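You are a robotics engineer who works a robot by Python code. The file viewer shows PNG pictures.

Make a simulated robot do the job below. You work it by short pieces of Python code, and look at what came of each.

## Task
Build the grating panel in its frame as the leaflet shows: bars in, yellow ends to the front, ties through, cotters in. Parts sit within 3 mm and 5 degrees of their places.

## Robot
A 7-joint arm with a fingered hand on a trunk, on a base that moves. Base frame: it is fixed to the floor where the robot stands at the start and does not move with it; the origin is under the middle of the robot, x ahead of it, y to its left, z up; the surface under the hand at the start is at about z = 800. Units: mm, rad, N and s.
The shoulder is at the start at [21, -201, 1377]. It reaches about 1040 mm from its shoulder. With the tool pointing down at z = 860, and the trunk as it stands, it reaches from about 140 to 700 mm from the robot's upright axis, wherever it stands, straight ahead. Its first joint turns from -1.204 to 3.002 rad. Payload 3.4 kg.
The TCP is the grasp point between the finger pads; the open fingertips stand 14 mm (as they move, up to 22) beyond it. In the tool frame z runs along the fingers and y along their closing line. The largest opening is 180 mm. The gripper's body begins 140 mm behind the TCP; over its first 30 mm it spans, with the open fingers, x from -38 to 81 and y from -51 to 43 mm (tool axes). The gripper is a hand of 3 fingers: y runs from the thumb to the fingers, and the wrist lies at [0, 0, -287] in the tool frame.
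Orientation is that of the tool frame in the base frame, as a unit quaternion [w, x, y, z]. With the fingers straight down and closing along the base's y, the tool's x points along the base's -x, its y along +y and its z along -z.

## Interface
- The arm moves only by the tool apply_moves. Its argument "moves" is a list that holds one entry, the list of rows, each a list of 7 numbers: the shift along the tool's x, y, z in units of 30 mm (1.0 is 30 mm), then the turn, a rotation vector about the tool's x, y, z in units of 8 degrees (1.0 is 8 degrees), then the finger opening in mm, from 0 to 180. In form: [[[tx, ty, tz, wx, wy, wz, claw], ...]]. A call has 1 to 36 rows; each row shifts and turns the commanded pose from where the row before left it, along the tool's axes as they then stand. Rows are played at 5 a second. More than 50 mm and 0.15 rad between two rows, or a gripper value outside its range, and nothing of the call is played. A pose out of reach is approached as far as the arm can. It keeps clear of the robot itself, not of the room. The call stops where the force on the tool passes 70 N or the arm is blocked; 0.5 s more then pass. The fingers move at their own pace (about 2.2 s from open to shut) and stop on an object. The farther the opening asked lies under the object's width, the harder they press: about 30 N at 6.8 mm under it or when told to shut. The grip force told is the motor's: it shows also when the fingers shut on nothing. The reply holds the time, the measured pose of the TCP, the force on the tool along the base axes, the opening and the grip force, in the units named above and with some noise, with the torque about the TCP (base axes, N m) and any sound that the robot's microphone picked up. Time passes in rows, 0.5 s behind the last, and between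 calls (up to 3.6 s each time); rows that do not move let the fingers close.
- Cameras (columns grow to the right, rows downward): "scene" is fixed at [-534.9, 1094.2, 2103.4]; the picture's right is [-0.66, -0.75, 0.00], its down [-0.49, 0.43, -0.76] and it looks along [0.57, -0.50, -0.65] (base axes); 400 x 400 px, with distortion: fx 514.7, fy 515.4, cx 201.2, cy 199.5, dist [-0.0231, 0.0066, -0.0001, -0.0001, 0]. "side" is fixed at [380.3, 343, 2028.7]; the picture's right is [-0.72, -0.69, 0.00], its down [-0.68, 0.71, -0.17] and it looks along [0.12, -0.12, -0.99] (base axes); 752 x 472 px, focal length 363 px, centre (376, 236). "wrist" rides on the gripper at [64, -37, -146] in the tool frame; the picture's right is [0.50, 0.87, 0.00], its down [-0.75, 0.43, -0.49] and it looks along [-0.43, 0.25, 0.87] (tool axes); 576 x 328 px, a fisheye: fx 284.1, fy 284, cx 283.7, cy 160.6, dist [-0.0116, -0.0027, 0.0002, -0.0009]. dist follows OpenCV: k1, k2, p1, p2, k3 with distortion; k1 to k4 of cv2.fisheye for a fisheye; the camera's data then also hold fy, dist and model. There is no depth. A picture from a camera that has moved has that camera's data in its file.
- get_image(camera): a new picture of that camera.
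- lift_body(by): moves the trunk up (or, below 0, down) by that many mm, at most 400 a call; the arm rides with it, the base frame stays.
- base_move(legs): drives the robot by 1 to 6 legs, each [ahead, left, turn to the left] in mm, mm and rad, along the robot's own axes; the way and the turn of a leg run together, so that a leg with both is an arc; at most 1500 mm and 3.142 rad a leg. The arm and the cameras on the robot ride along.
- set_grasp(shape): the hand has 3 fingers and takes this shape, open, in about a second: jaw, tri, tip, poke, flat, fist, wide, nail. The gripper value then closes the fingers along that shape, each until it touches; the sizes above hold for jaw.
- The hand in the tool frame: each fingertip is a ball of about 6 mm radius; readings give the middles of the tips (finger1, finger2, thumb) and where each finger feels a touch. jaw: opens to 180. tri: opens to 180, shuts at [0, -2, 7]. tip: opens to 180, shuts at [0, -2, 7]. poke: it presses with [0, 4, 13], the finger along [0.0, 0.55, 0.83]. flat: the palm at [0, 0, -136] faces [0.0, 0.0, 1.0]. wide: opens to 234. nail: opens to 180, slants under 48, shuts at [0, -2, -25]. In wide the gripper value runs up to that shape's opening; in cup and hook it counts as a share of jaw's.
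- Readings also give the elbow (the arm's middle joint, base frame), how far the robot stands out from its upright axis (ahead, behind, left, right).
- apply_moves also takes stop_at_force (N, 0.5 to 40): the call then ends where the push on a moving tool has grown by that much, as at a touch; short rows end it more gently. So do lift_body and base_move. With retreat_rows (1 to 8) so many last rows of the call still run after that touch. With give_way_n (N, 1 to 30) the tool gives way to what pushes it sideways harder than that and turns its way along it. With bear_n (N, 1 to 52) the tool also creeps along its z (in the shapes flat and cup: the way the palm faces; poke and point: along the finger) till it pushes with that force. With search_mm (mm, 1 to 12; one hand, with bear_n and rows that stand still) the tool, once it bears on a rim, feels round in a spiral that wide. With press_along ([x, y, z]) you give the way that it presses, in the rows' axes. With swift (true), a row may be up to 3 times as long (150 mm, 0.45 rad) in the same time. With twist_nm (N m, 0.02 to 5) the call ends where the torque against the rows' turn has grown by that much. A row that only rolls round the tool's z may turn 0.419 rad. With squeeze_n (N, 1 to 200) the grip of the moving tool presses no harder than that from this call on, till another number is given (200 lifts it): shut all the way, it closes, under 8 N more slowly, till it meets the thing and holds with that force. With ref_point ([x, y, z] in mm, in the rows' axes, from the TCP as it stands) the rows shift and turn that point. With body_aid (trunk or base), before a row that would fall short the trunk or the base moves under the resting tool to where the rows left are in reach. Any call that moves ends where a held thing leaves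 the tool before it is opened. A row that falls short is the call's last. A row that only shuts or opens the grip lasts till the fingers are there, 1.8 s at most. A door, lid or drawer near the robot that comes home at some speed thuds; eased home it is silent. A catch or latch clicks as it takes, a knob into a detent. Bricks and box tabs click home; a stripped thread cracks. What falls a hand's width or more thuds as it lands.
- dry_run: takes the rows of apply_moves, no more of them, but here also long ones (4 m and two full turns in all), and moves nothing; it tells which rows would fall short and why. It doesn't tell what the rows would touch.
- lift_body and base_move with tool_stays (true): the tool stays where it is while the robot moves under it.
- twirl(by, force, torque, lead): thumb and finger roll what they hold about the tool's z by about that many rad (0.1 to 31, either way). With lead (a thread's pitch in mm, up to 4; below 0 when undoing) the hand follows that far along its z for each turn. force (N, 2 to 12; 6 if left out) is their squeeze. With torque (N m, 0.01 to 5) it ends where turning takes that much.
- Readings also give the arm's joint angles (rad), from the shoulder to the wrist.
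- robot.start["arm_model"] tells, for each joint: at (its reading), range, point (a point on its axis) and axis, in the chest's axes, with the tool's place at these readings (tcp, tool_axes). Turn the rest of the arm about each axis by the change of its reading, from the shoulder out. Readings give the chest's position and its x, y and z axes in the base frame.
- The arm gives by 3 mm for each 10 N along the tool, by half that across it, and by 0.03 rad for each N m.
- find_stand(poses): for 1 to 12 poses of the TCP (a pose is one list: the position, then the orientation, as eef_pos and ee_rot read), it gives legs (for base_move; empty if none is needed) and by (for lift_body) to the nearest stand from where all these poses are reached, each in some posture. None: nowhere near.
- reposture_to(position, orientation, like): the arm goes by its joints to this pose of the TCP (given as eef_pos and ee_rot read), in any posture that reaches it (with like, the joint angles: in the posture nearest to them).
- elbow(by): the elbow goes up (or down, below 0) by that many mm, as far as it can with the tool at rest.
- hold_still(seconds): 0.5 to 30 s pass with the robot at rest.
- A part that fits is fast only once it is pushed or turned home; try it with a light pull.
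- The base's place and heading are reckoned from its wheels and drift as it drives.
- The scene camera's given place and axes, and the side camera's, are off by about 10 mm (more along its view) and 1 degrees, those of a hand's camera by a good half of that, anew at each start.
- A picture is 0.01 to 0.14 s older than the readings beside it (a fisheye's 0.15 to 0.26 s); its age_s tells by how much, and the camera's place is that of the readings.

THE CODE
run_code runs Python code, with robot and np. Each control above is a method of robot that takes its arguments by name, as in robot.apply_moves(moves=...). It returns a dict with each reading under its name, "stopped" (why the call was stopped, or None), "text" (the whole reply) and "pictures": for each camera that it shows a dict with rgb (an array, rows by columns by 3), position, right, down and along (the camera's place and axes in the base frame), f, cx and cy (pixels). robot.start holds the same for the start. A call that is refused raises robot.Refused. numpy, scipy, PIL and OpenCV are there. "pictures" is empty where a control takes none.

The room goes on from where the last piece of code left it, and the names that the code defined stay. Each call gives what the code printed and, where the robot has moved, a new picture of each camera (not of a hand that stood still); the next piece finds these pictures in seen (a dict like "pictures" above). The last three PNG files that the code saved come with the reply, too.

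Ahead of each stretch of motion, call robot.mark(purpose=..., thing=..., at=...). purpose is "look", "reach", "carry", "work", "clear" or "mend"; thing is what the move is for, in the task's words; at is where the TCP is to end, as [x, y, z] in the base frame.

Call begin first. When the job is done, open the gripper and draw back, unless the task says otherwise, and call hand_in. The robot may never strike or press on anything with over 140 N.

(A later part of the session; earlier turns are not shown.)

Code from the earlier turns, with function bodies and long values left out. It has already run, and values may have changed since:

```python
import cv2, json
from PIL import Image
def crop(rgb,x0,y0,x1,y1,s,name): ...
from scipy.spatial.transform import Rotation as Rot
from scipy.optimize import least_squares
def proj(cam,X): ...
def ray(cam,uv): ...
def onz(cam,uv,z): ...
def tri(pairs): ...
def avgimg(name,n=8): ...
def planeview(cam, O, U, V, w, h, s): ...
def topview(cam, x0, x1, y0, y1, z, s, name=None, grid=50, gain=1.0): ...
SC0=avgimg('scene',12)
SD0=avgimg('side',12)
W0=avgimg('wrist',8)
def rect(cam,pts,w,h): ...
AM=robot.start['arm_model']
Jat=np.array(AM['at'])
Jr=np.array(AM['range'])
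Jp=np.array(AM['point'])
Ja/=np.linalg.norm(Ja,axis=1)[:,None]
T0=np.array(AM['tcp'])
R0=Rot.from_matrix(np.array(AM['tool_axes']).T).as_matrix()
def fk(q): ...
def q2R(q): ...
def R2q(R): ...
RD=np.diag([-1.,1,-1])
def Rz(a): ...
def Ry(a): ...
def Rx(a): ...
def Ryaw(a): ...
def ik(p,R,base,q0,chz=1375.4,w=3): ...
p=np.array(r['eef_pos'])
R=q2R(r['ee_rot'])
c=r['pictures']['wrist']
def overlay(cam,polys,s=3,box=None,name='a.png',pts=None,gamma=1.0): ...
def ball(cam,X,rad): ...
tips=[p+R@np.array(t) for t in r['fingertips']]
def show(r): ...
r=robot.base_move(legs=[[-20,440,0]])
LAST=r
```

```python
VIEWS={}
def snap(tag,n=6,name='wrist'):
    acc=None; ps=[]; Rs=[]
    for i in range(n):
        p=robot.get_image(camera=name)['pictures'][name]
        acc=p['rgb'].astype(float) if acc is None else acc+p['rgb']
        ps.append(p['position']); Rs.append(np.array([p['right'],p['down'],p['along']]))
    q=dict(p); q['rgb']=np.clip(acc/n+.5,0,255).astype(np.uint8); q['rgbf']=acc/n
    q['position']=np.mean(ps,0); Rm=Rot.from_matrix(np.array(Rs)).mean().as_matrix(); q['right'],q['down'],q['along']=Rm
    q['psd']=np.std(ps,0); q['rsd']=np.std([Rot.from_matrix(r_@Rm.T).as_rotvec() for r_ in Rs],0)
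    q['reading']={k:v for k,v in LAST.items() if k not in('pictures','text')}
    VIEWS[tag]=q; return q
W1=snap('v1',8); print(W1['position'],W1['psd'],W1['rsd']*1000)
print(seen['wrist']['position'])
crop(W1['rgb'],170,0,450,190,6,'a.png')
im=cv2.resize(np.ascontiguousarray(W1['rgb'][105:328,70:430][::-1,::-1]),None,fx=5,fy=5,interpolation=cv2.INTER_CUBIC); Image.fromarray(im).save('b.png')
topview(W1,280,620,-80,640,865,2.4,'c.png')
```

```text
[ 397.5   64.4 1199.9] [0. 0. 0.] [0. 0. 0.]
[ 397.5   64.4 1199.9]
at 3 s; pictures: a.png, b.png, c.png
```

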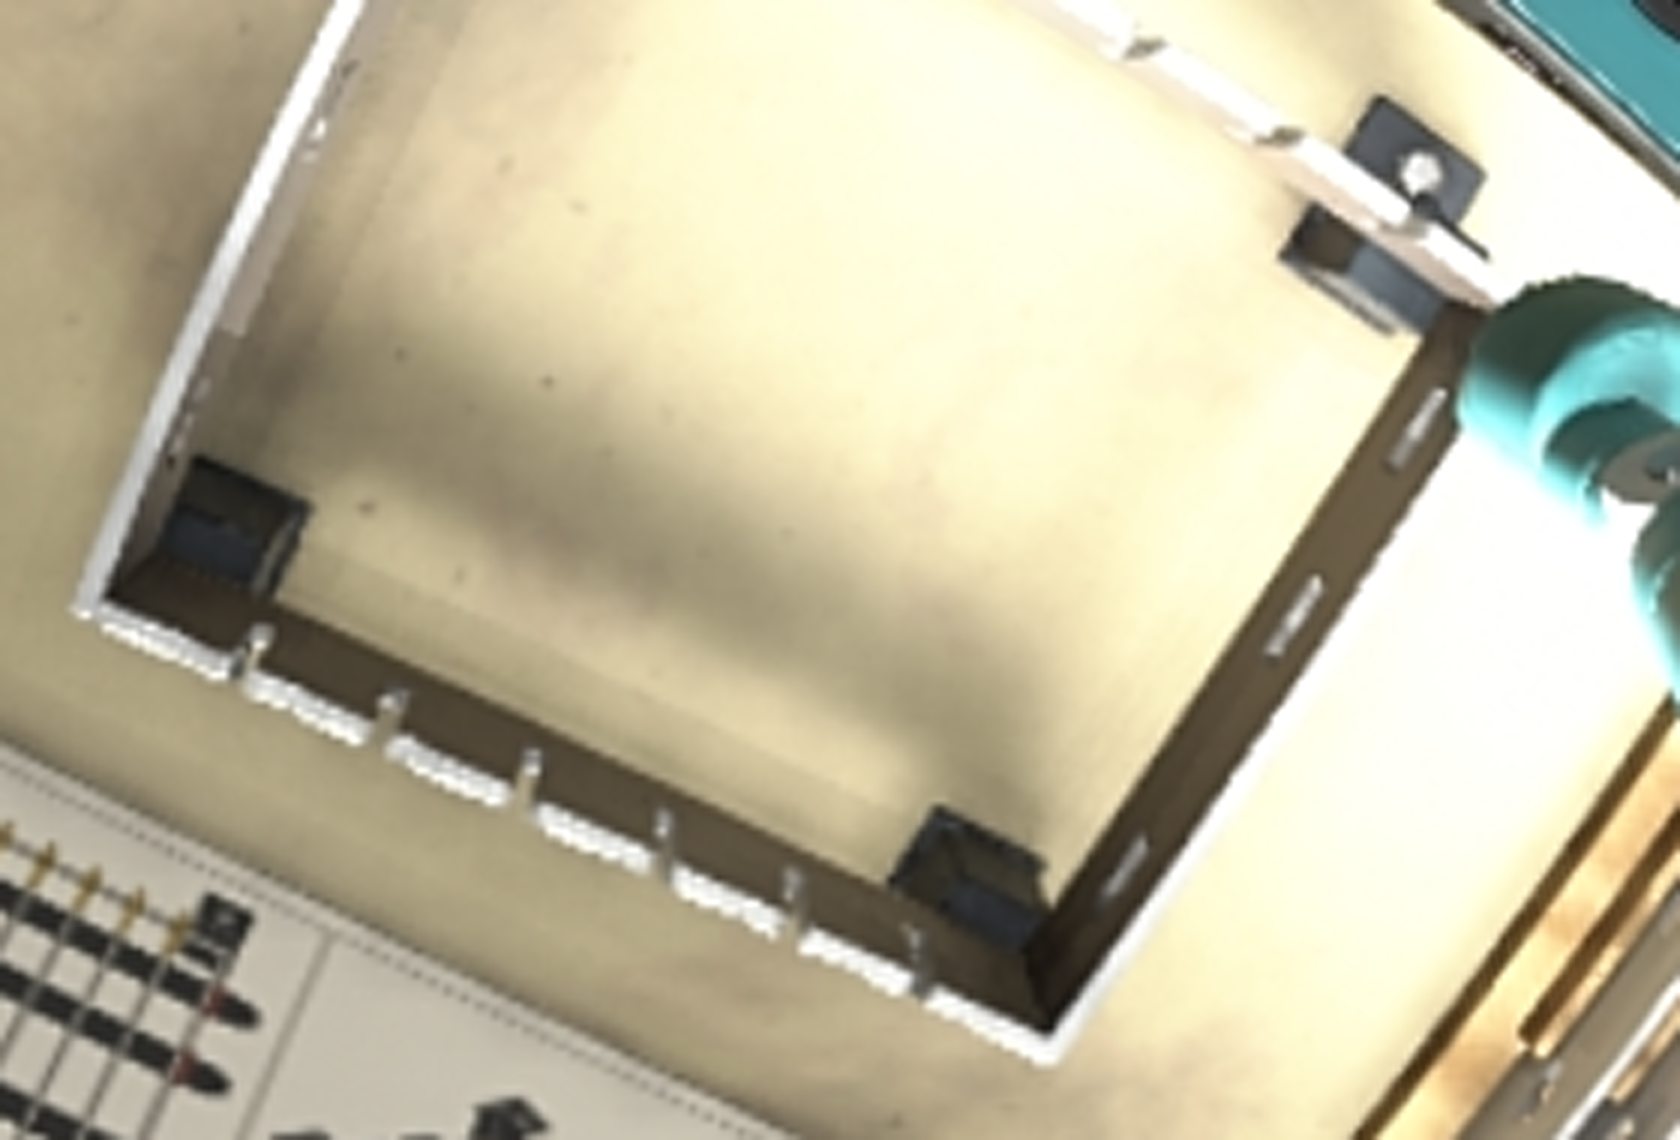

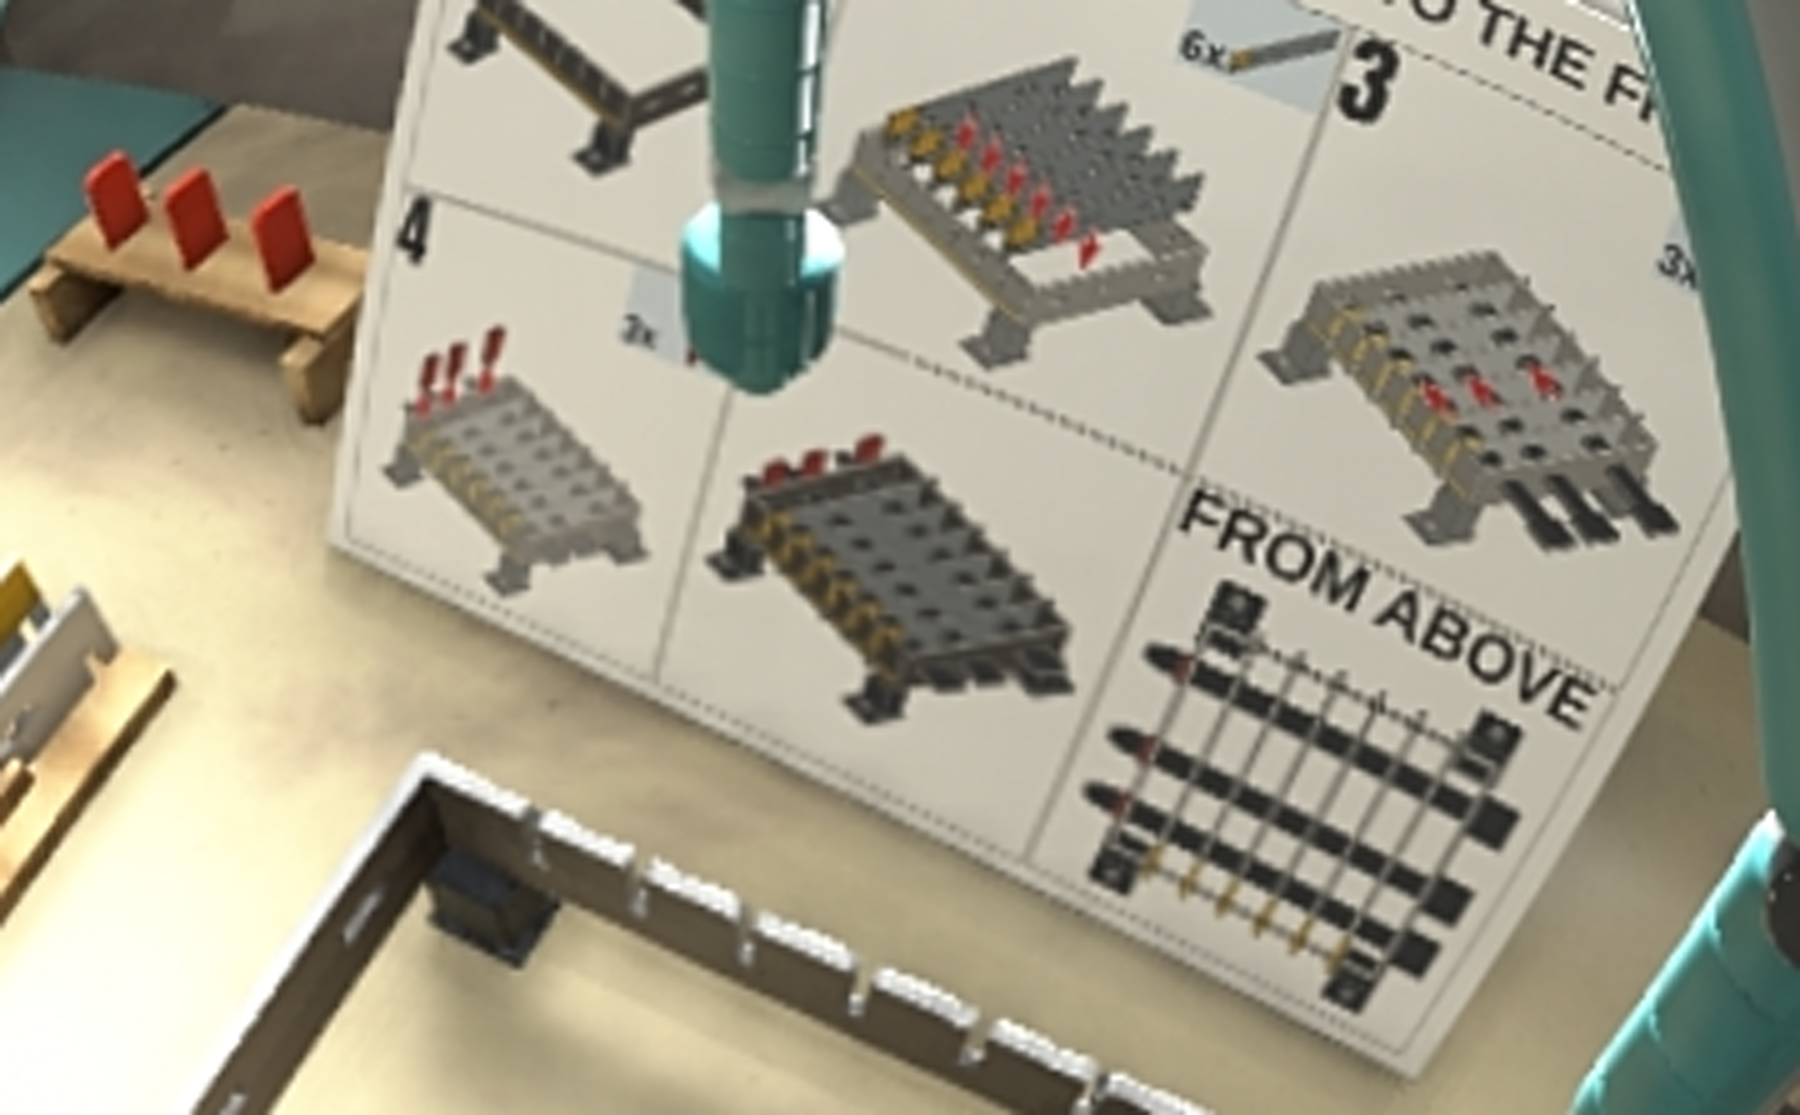

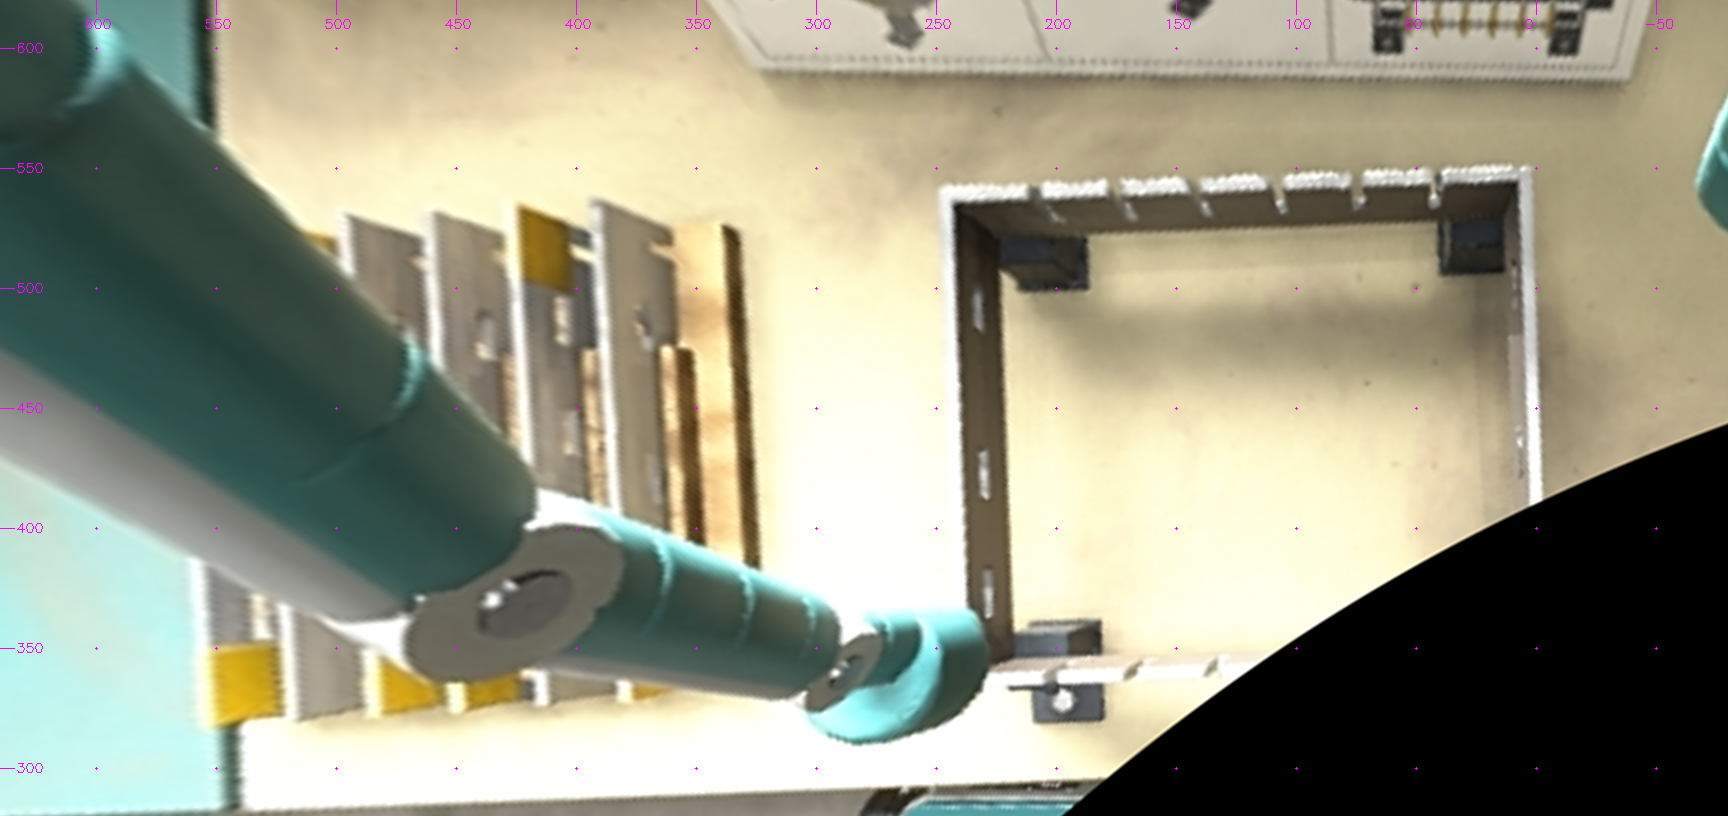

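```python
from scipy.spatial.transform import Slerp
def cur():
    return np.array(LAST['eef_pos'],float),q2R(LAST['ee_rot'])
CLAW=180.
def mkrows(wps,p0=None,R0_=None,claw0=None,vmax=42.,wmax=0.135,acc=14.,rad=40.,vend=None,v0=None):
    """wps: list of (pos,R or None,claw or None[,vmax]); rounded corners, eased speed. returns rows, poses"""
    if p0 is None: p0,R0_=cur()
    P=[np.array(p0,float)];RR=[R0_];C=[CLAW if claw0 is None else claw0];V=[]
    for w in wps:
        P.append(np.array(w[0],float)); RR.append(RR[-1] if w[1] is None else w[1]); C.append(C[-1] if w[2] is None else w[2]); V.append(w[3] if len(w)>3 else vmax)
    n=len(P)-1; kk=vmax/wmax
    L=[max(np.linalg.norm(P[i+1]-P[i]),kk*np.linalg.norm(Rot.from_matrix(RR[i].T@RR[i+1]).as_rotvec()),1e-3) for i in range(n)]
    S=np.r_[0,np.cumsum(L)]; sl=Slerp(S,Rot.from_matrix(np.array(RR)))
    lin=lambda s: np.array([np.interp(s,S,[p[k] for p in P]) for k in range(3)])
    def pos(s):
        for i in range(1,n):
            d=min(rad,L[i-1]/2,L[i]/2)
            if abs(s-S[i])<d:
                t=(s-S[i]+d)/(2*d); return (1-t)**2*lin(S[i]-d)+2*t*(1-t)*P[i]+t*t*lin(S[i]+d)
        return lin(s)
    ss=np.linspace(0,S[-1],600); ds=ss[1]
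    v=np.array([V[min(np.searchsorted(S,s,'right')-1,n-1)] for s in ss],float)
    v[0]=min(v[0],v0 or acc*.5); v[-1]=min(v[-1],vend or acc*.35)
    for i in range(1,600): v[i]=min(v[i],np.sqrt(v[i-1]**2+2*acc*ds))
    for i in range(598,-1,-1): v[i]=min(v[i],np.sqrt(v[i+1]**2+2*acc*ds))
    T=np.r_[0,np.cumsum(ds/(.5*(v[1:]+v[:-1])))]; N=int(np.ceil(T[-1]-1e-6))
    sk=np.interp(np.arange(1,N+1)*T[-1]/N,T,ss); sk[-1]=S[-1]
    rows=[];poses=[];p,R=P[0],RR[0]
    for s in sk:
        pn=pos(s); Rn=sl(min(s,S[-1])).as_matrix()
        rows.append([float(a) for a in np.r_[R.T@(pn-p)/30,np.degrees(Rot.from_matrix(R.T@Rn).as_rotvec())/8,np.interp(s,S,C)]])
        p,R=pn,Rn; poses.append((p,R))
    return rows,poses
LOG=[]
def play(rows,quiet=False,**kw):
    global LAST,CLAW
    r=robot.apply_moves(moves=[rows],**kw); LAST=r; CLAW=rows[-1][6]
    LOG.append({k:v for k,v in r.items() if k!='pictures'})
    if not quiet: show(r)
    return r
def go(wps,kw={},quiet=False,**k):
    rows,poses=mkrows(wps,**k); assert len(rows)<=36,len(rows)
    return play(rows,quiet,**kw)
def tilt(R):
    e=Rot.from_matrix(R@RD.T).as_euler('ZYX',degrees=True); return e
rows,poses=mkrows([([425,255,985],Ryaw(2),150)]); print(len(rows)); print(robot.dry_run(moves=[rows])['text'])
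robot.mark(purpose='reach',thing='first bar',at=[425,255,985])
r=play(rows); print(tilt(cur()[1]))
W2=snap('v2',6)
crop(W2['rgb'],0,0,576,328,3,'a.png')
topview(W2,280,620,-80,640,845,2.4,'b.png')
```

```text
7
every row is in reach
fingertips at the last pose, as now bent (base frame): [[340.0, 302.0, 979.0], [506.0, 308.0, 979.0], [428.0, 161.0, 979.0]]
clock: 5.9
eef_pos: [424.8, 257.4, 985.2]
ee_rot: [-0.002, -0.016, 1.0, 0.0]
force: [0.6, 0.0, -0.7]
torque: [-0.01, 0.03, -0.01]
gripper_width: 150.5
grip_force: 0.0
fingertips: [[70.0, 41.2, 7.8], [-69.7, 41.6, 7.7], [0.2, -81.9, 7.8]]
joint angles: [0.993, 0.885, -1.094, 1.897, -1.908, 1.693, 2.438]
joints allow a turn about the tool's z of: [0.524, -5.411]
robot x, y, heading: [-15.6, 445.8, -0.005]
chest position: [-13.6, 438.0, 1377.6]
[1.83 0.23 0.  ]
at 6 s; pictures: scene, wrist, side, a.png, b.png
```

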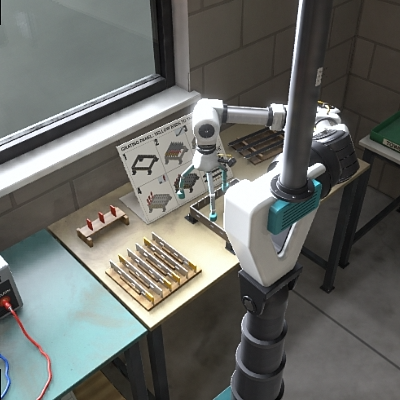

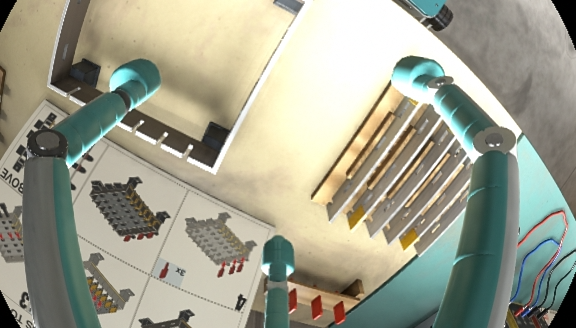

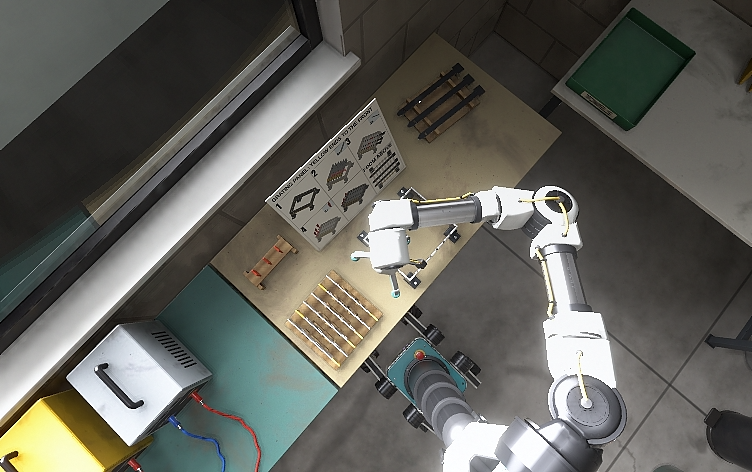

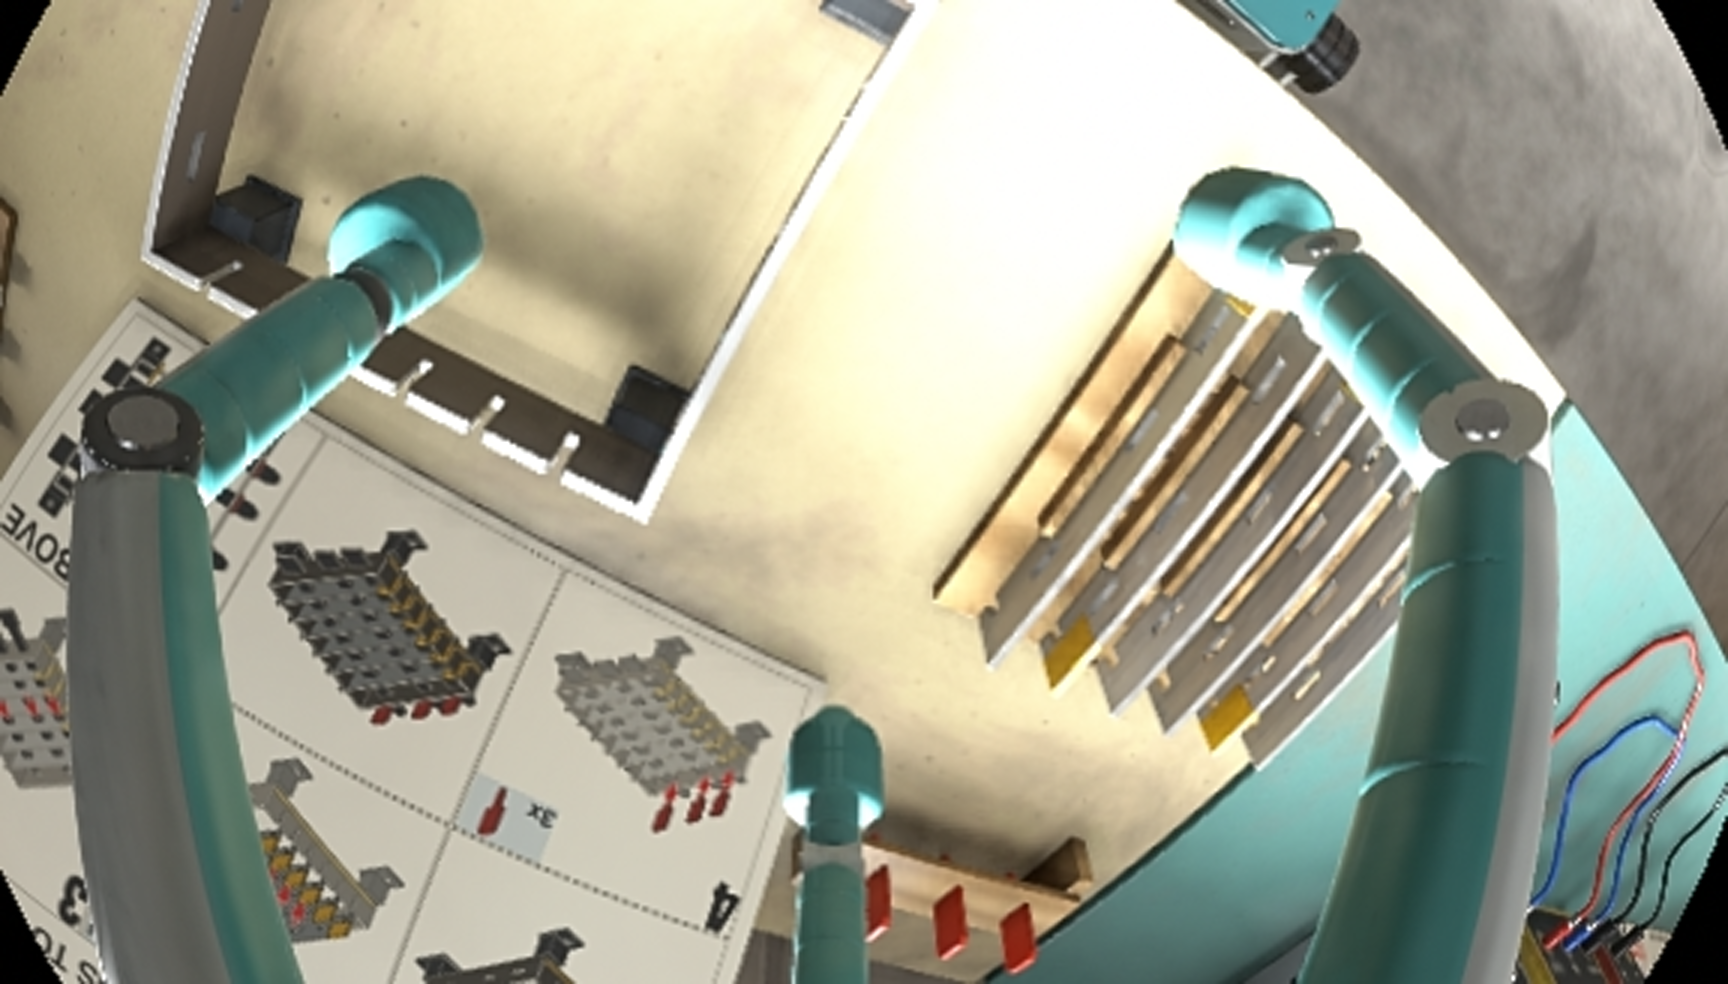

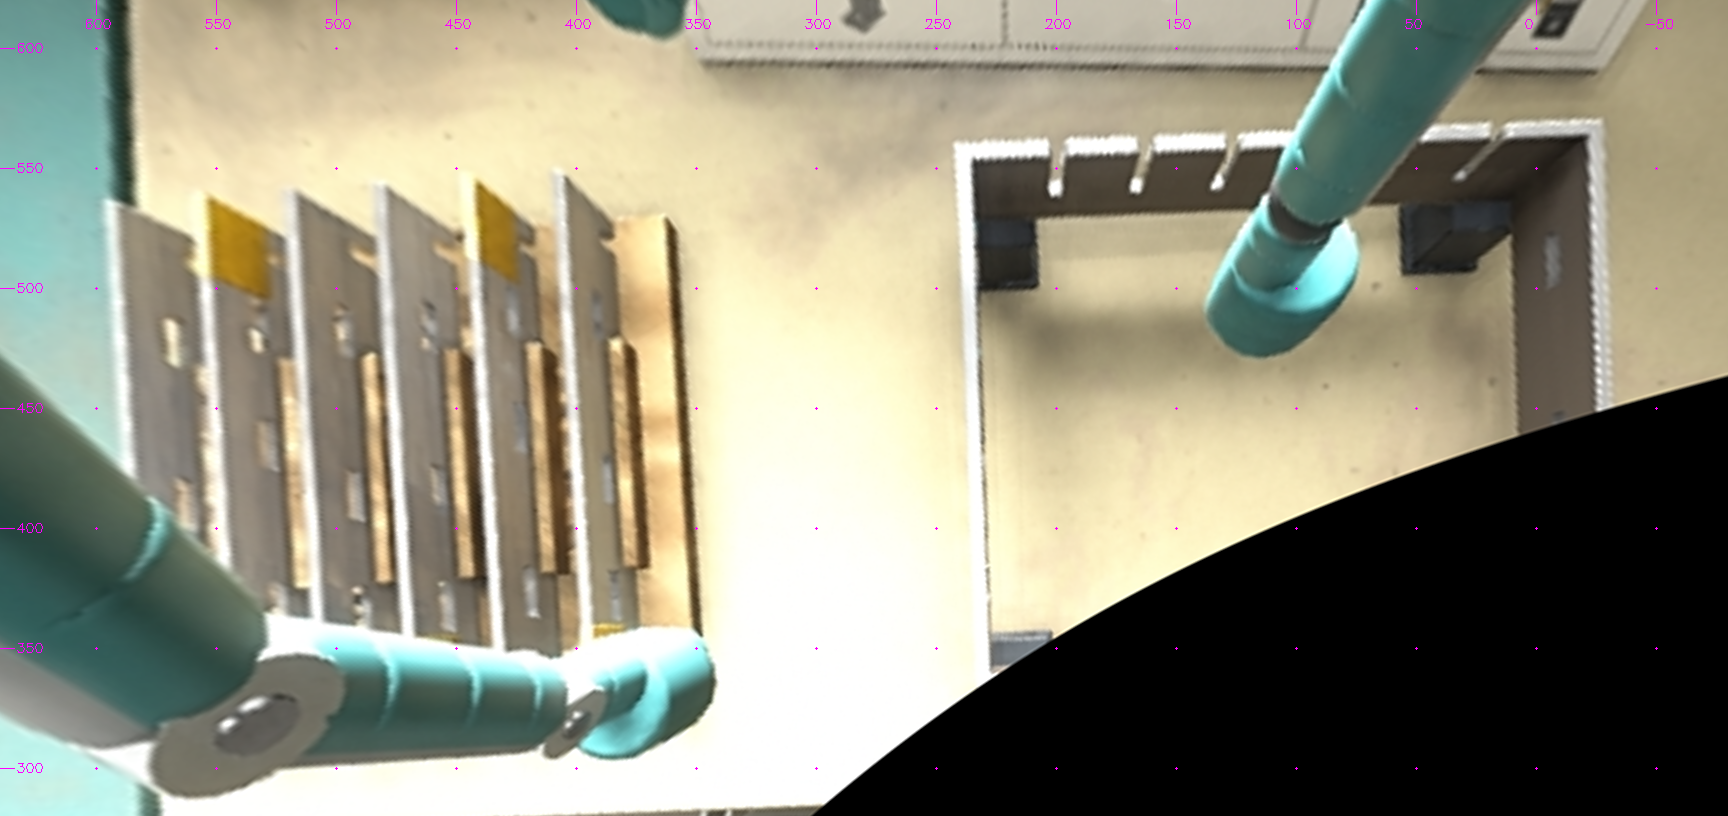

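```python
robot.mark(purpose='reach',thing='first bar',at=[428,398,900])
r=go([([428,380,935],Ryaw(2.8),60),([428,398,900],None,36)]); print(tilt(cur()[1]))
W3=snap('v3',6)
crop(W3['rgb'],0,0,576,328,3,'a.png')
topview(W3,280,620,150,640,848,3.5,'b.png')
```

```text
clock: 7.8
eef_pos: [428.6, 397.0, 900.0]
ee_rot: [0.003, -0.026, 1.0, 0.002]
force: [0.1, 0.0, 0.0]
torque: [0.0, 0.01, 0.01]
gripper_width: 40.6
grip_force: 8.8
fingertips: [[23.1, 13.0, 6.9], [-22.7, 13.0, 7.0], [-0.9, -26.6, 6.6]]
joint angles: [0.942, 0.539, -1.227, 1.728, -2.105, 1.634, 2.592]
joints allow a turn about the tool's z of: [0.698, -5.76]
robot x, y, heading: [-15.6, 445.7, -0.005]
chest position: [-13.5, 439.7, 1376.2]
[ 2.98 -0.35  0.22]
at 8 s; pictures: scene, wrist, side, a.png, b.png
```

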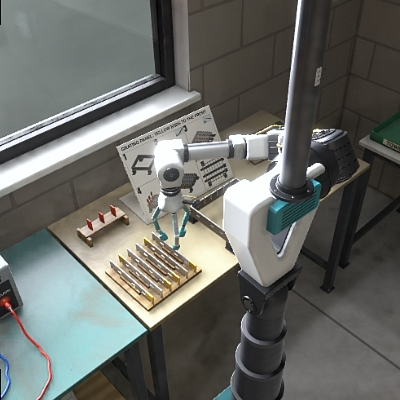

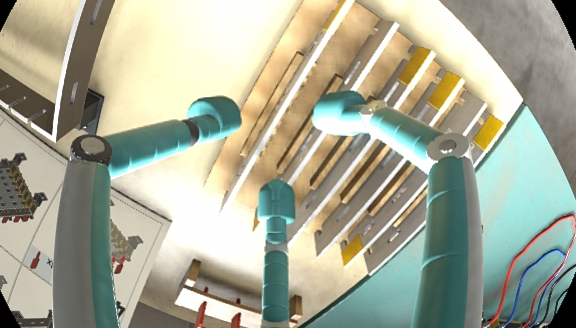

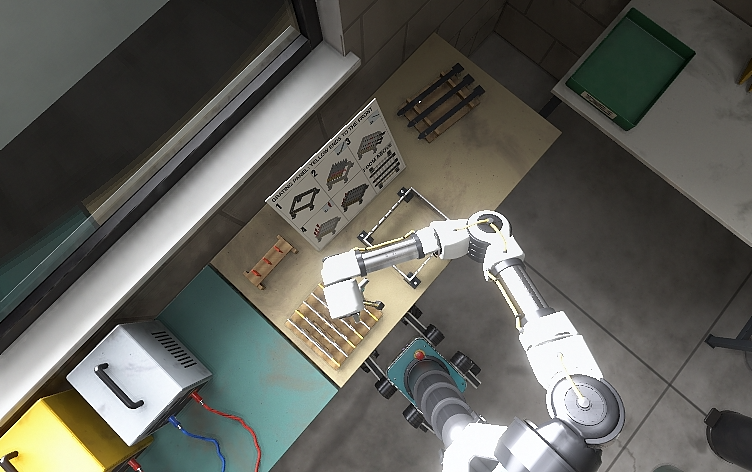

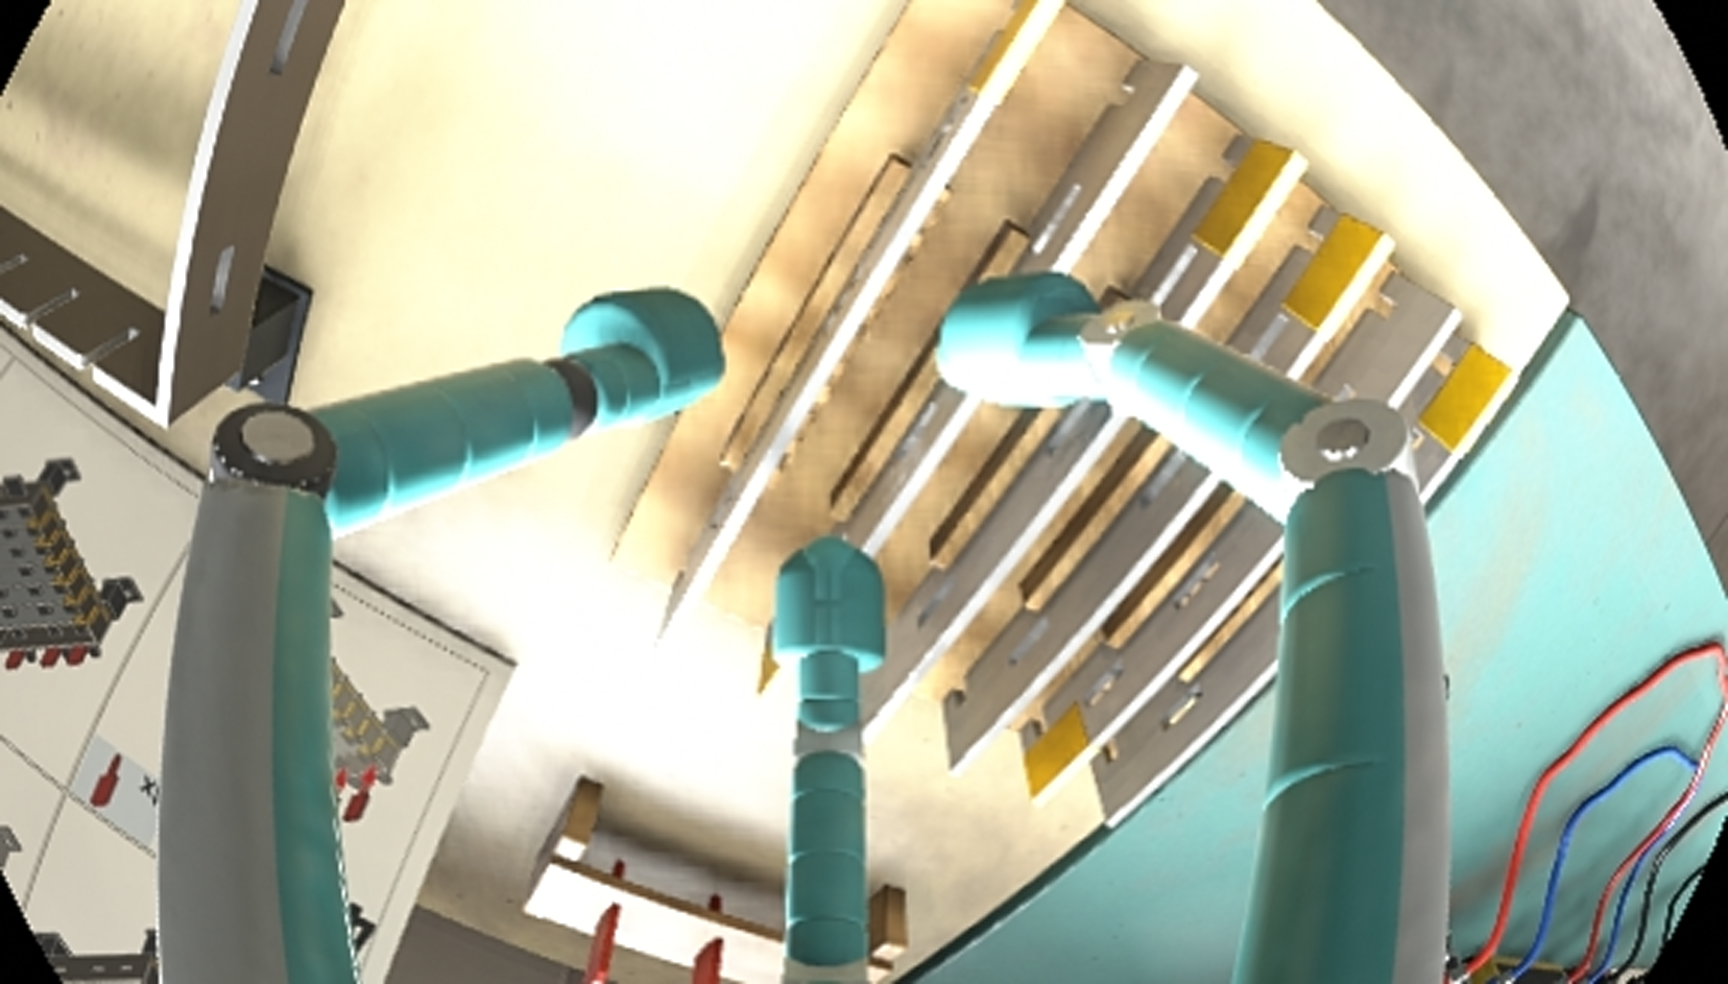

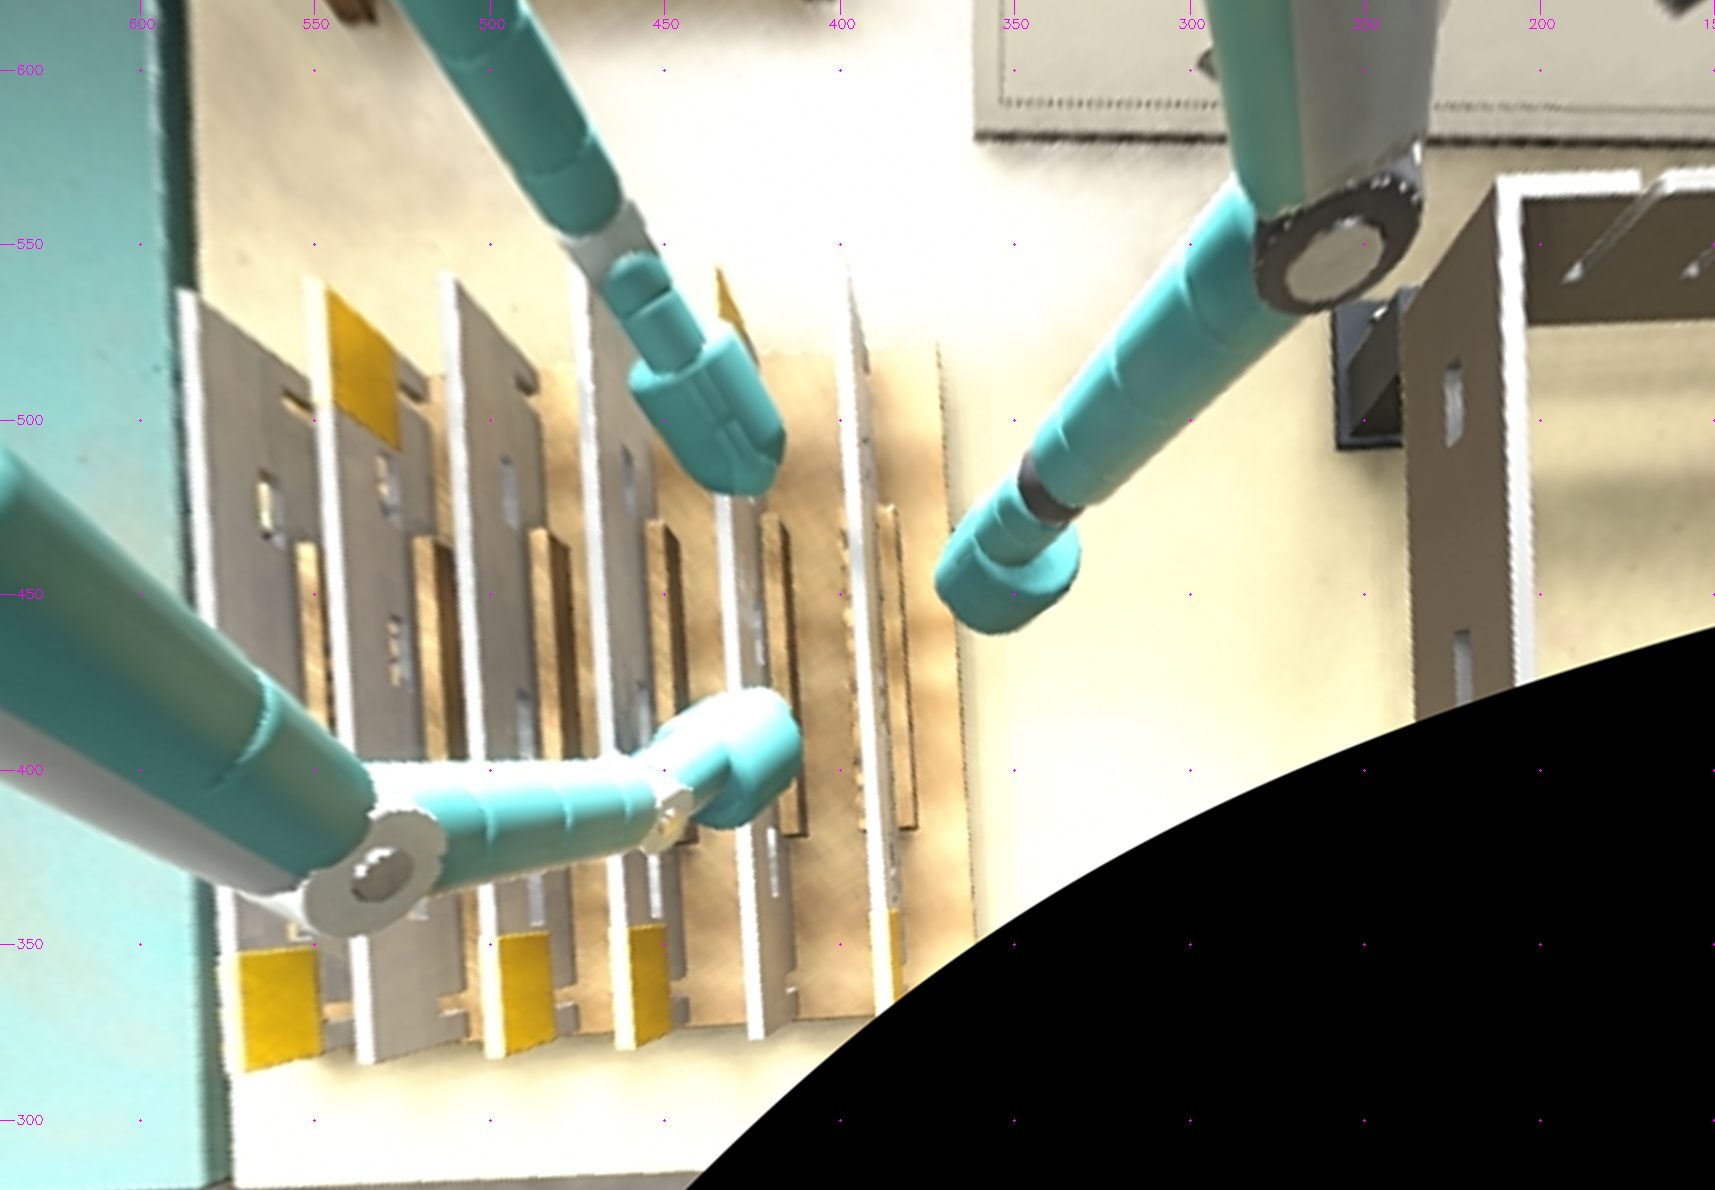

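```python
for k,v in VIEWS.items():
    p=np.array(v['reading']['eef_pos']); R=q2R(v['reading']['ee_rot'])
    Rc=np.array([v['right'],v['down'],v['along']])
    print(k,R.T@(v['position']-p),np.round(Rc@R,4).tolist())
# leaflet plane from rough points
A=tri([(W1,[70+360-1412/5,105+223-1080/5]),(W2,[140/3,298/3])]); print(A)
B=tri([(W1,[70+360-328/5,105+223-548/5]),(W2,[826/3,682/3]),(W3,[516/3,663/3])]); print(B)
C_=tri([(SD0,[230+143/4,40+643/4]),(SC0,[60+282/5,90+283/5])]); print(C_)
print(tri([(SD0,[230+358/4,40+845/4]),(SC0,[60+440/5,90+672/5])]))
print(tri([(SD0,[230+582/4,40+233/4]),(SC0,[60+742/5,90+75/5])]))
```

```text
v1 [  62.85  -35.16 -146.74] [[0.4993, 0.8664, -0.0002], [-0.7541, 0.4345, -0.4924], [-0.4266, 0.246, 0.8704]]
v2 [  63.73  -37.89 -146.95] [[0.5016, 0.8651, 0.0004], [-0.7526, 0.4365, -0.493], [-0.4267, 0.247, 0.87]]
v3 [  63.74  -37.03 -147.63] [[0.4995, 0.8663, 0.0013], [-0.7554, 0.4363, -0.489], [-0.4241, 0.2433, 0.8723]]
(array([619.68, -55.  , 806.45]), [array([-0.,  0.]), array([ 0., -0.])])
(array([618.34, 363.17, 814.44]), [array([-0.2, -0.4]), array([ 0.4, -0.4]), array([-0.3,  1.1])])
(array([ 763.93,  356.39, 1084.52]), [array([ 3.5, -0.1]), array([-2.6, -0.6])])
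(array([615.88, 355.62, 819.41]), [array([ 3.2, -0.3]), array([-3. , -0.3])])
(array([ 758.68,  -63.29, 1084.72]), [array([ 3.6, -0.6]), array([-2.7,  0.2])])
at 8 s; pictures: none, as the robot has not moved
```

```python
LO=np.array([618.,365.,808.]); LU=np.array([-0.005,-1,0]); LV=np.array([0.48,0,0.877])
def fingermask(cam):
    rgb=cam['rgb'].astype(int)
    m=((rgb[...,1]-rgb[...,0]>22)&(rgb[...,2]-rgb[...,0]>15)).astype(np.uint8)
    m|=(rgb.sum(2)<15).astype(np.uint8)
    return m
ims=[planeview(VIEWS[k],LO+LV*300,LU,-LV,425,300,1.5) for k in('v1','v2','v3')]
Image.fromarray(np.hstack(ims)).save('a.png')
ims=[topview(VIEWS[k],280,620,-60,380,806,1.45,grid=0) for k in('v1','v2','v3')]
ims=[np.clip(128+6*(cv2.cvtColor(i,cv2.COLOR_RGB2GRAY).astype(float)-cv2.GaussianBlur(cv2.cvtColor(i,cv2.COLOR_RGB2GRAY).astype(float),(0,0),5)),0,255).astype(np.uint8) for i in ims]
Image.fromarray(np.hstack(ims)).save('b.png')
```

```text
at 8 s; pictures: a.png, b.png
```

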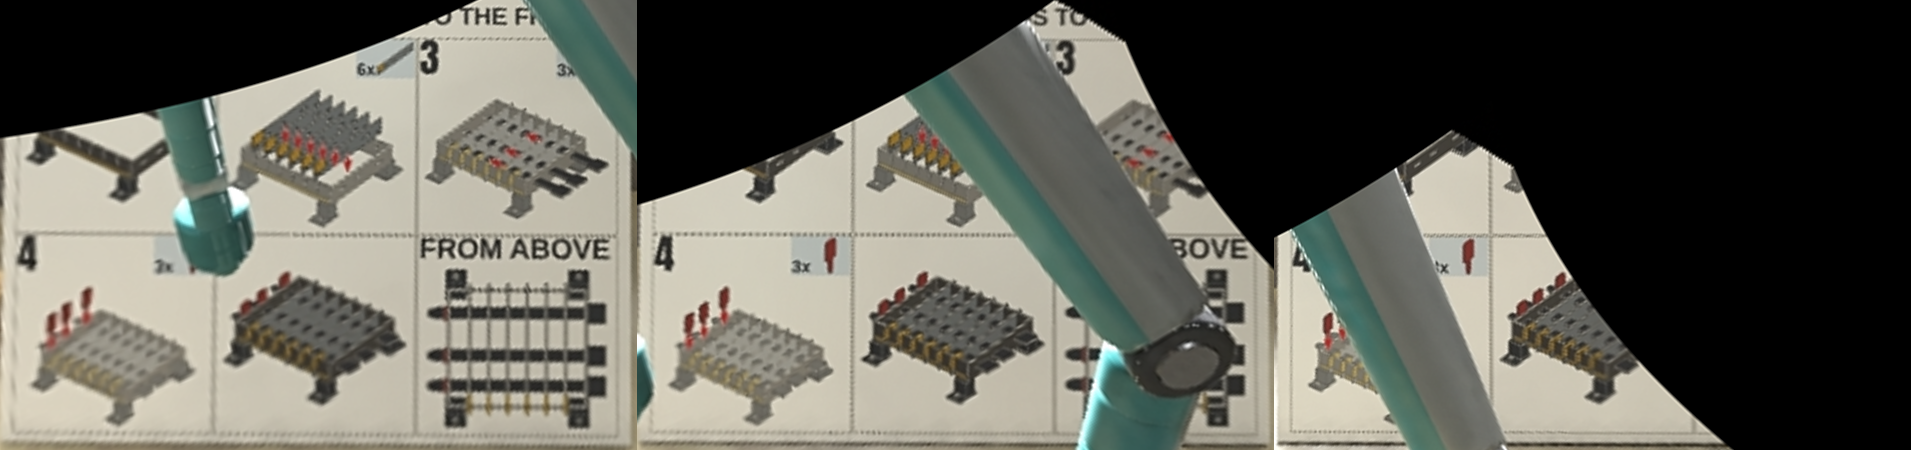

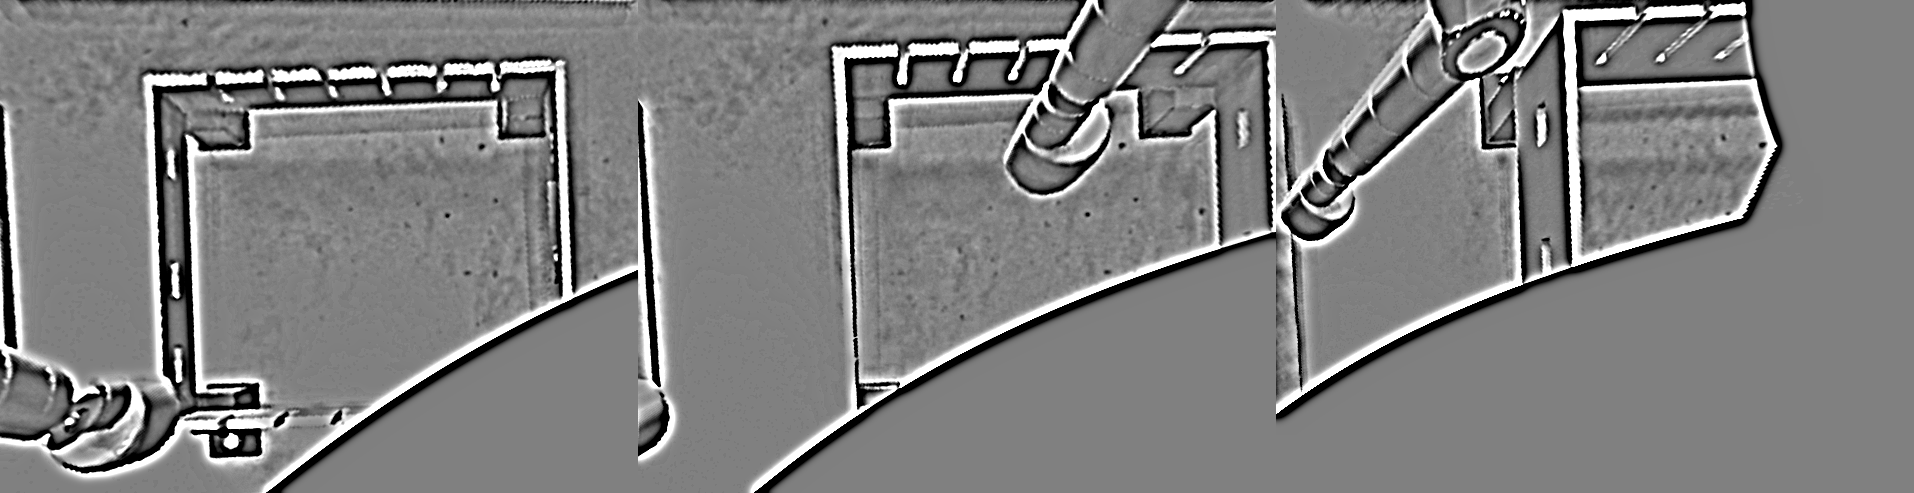

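```python
def t3(*a):
    X,res=tri([(VIEWS[k],uv) for k,uv in a]); print(X,[list(r) for r in res]); return X
u1=lambda x,y:[170+(x+.5)/6-.5,(y+.5)/6-.5]
u3=lambda x,y:[(x+.5)/3-.5,(y+.5)/3-.5]
print('BL outer'); BL=t3(('v1',u1(1052,1066)),('v2',u3(646,522)),('v3',u3(166,428)))
print('BR outer'); BR=t3(('v1',u1(74,612)),('v2',u3(141,260)))
print('bar back top corners (right face)')
for a,b in [((988,665),(657,642)),((1053,690),(760,693)),((1167,736),(950,770)),((1212,750),(1032,797)),((1256,767),(1104,824))]:
    t3(('v2',u3(*a)),('v3',u3(*b)))
th=np.radians(2.2); ex=np.array([np.cos(th),np.sin(th),0]); ey=np.array([-np.sin(th),np.cos(th),0]); ez=np.array([0,0,1.])
im1=[planeview(VIEWS[k],BL-6*ex+10*ey+15*ez,-ey,-ez,260,70,6) for k in('v1','v2','v3')]
Image.fromarray(np.vstack(im1)).save('a.png')
im2=[planeview(VIEWS['v1'],BL-6*ey+10*ex+15*ez,-ex,-ez,230,70,6),planeview(VIEWS['v3'],BL+10*ex+15*ez,-ex,-ez,230,70,6),planeview(VIEWS['v2'],BR+6*ey+10*ex+15*ez,-ex,-ez,230,70,6)]
Image.fromarray(np.vstack(im2)).save('b.png')
```

```text
BL outer
[533.13 238.22 883.84] [[np.float64(0.3), np.float64(-0.3)], [np.float64(-0.5), np.float64(-0.0)], [np.float64(0.2), np.float64(0.5)]]
BR outer
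[541.82   6.53 884.37] [[np.float64(-0.0), np.float64(0.3)], [np.float64(0.0), np.float64(-0.3)]]
bar back top corners (right face)
[538.71 397.31 855.16] [[np.float64(0.1), np.float64(-1.6)], [np.float64(-0.2), np.float64(2.3)]]
[535.95 432.18 857.26] [[np.float64(-0.0), np.float64(-0.7)], [np.float64(-0.0), np.float64(1.0)]]
[529.2  500.14 862.2 ] [[np.float64(-0.1), np.float64(-0.8)], [np.float64(0.1), np.float64(1.2)]]
[528.52 536.42 858.77] [[np.float64(-0.1), np.float64(-0.2)], [np.float64(0.1), np.float64(0.3)]]
[524.1  567.38 863.23] [[np.float64(-0.0), np.float64(-0.1)], [np.float64(0.1), np.float64(0.2)]]
at 8 s; pictures: a.png, b.png
```

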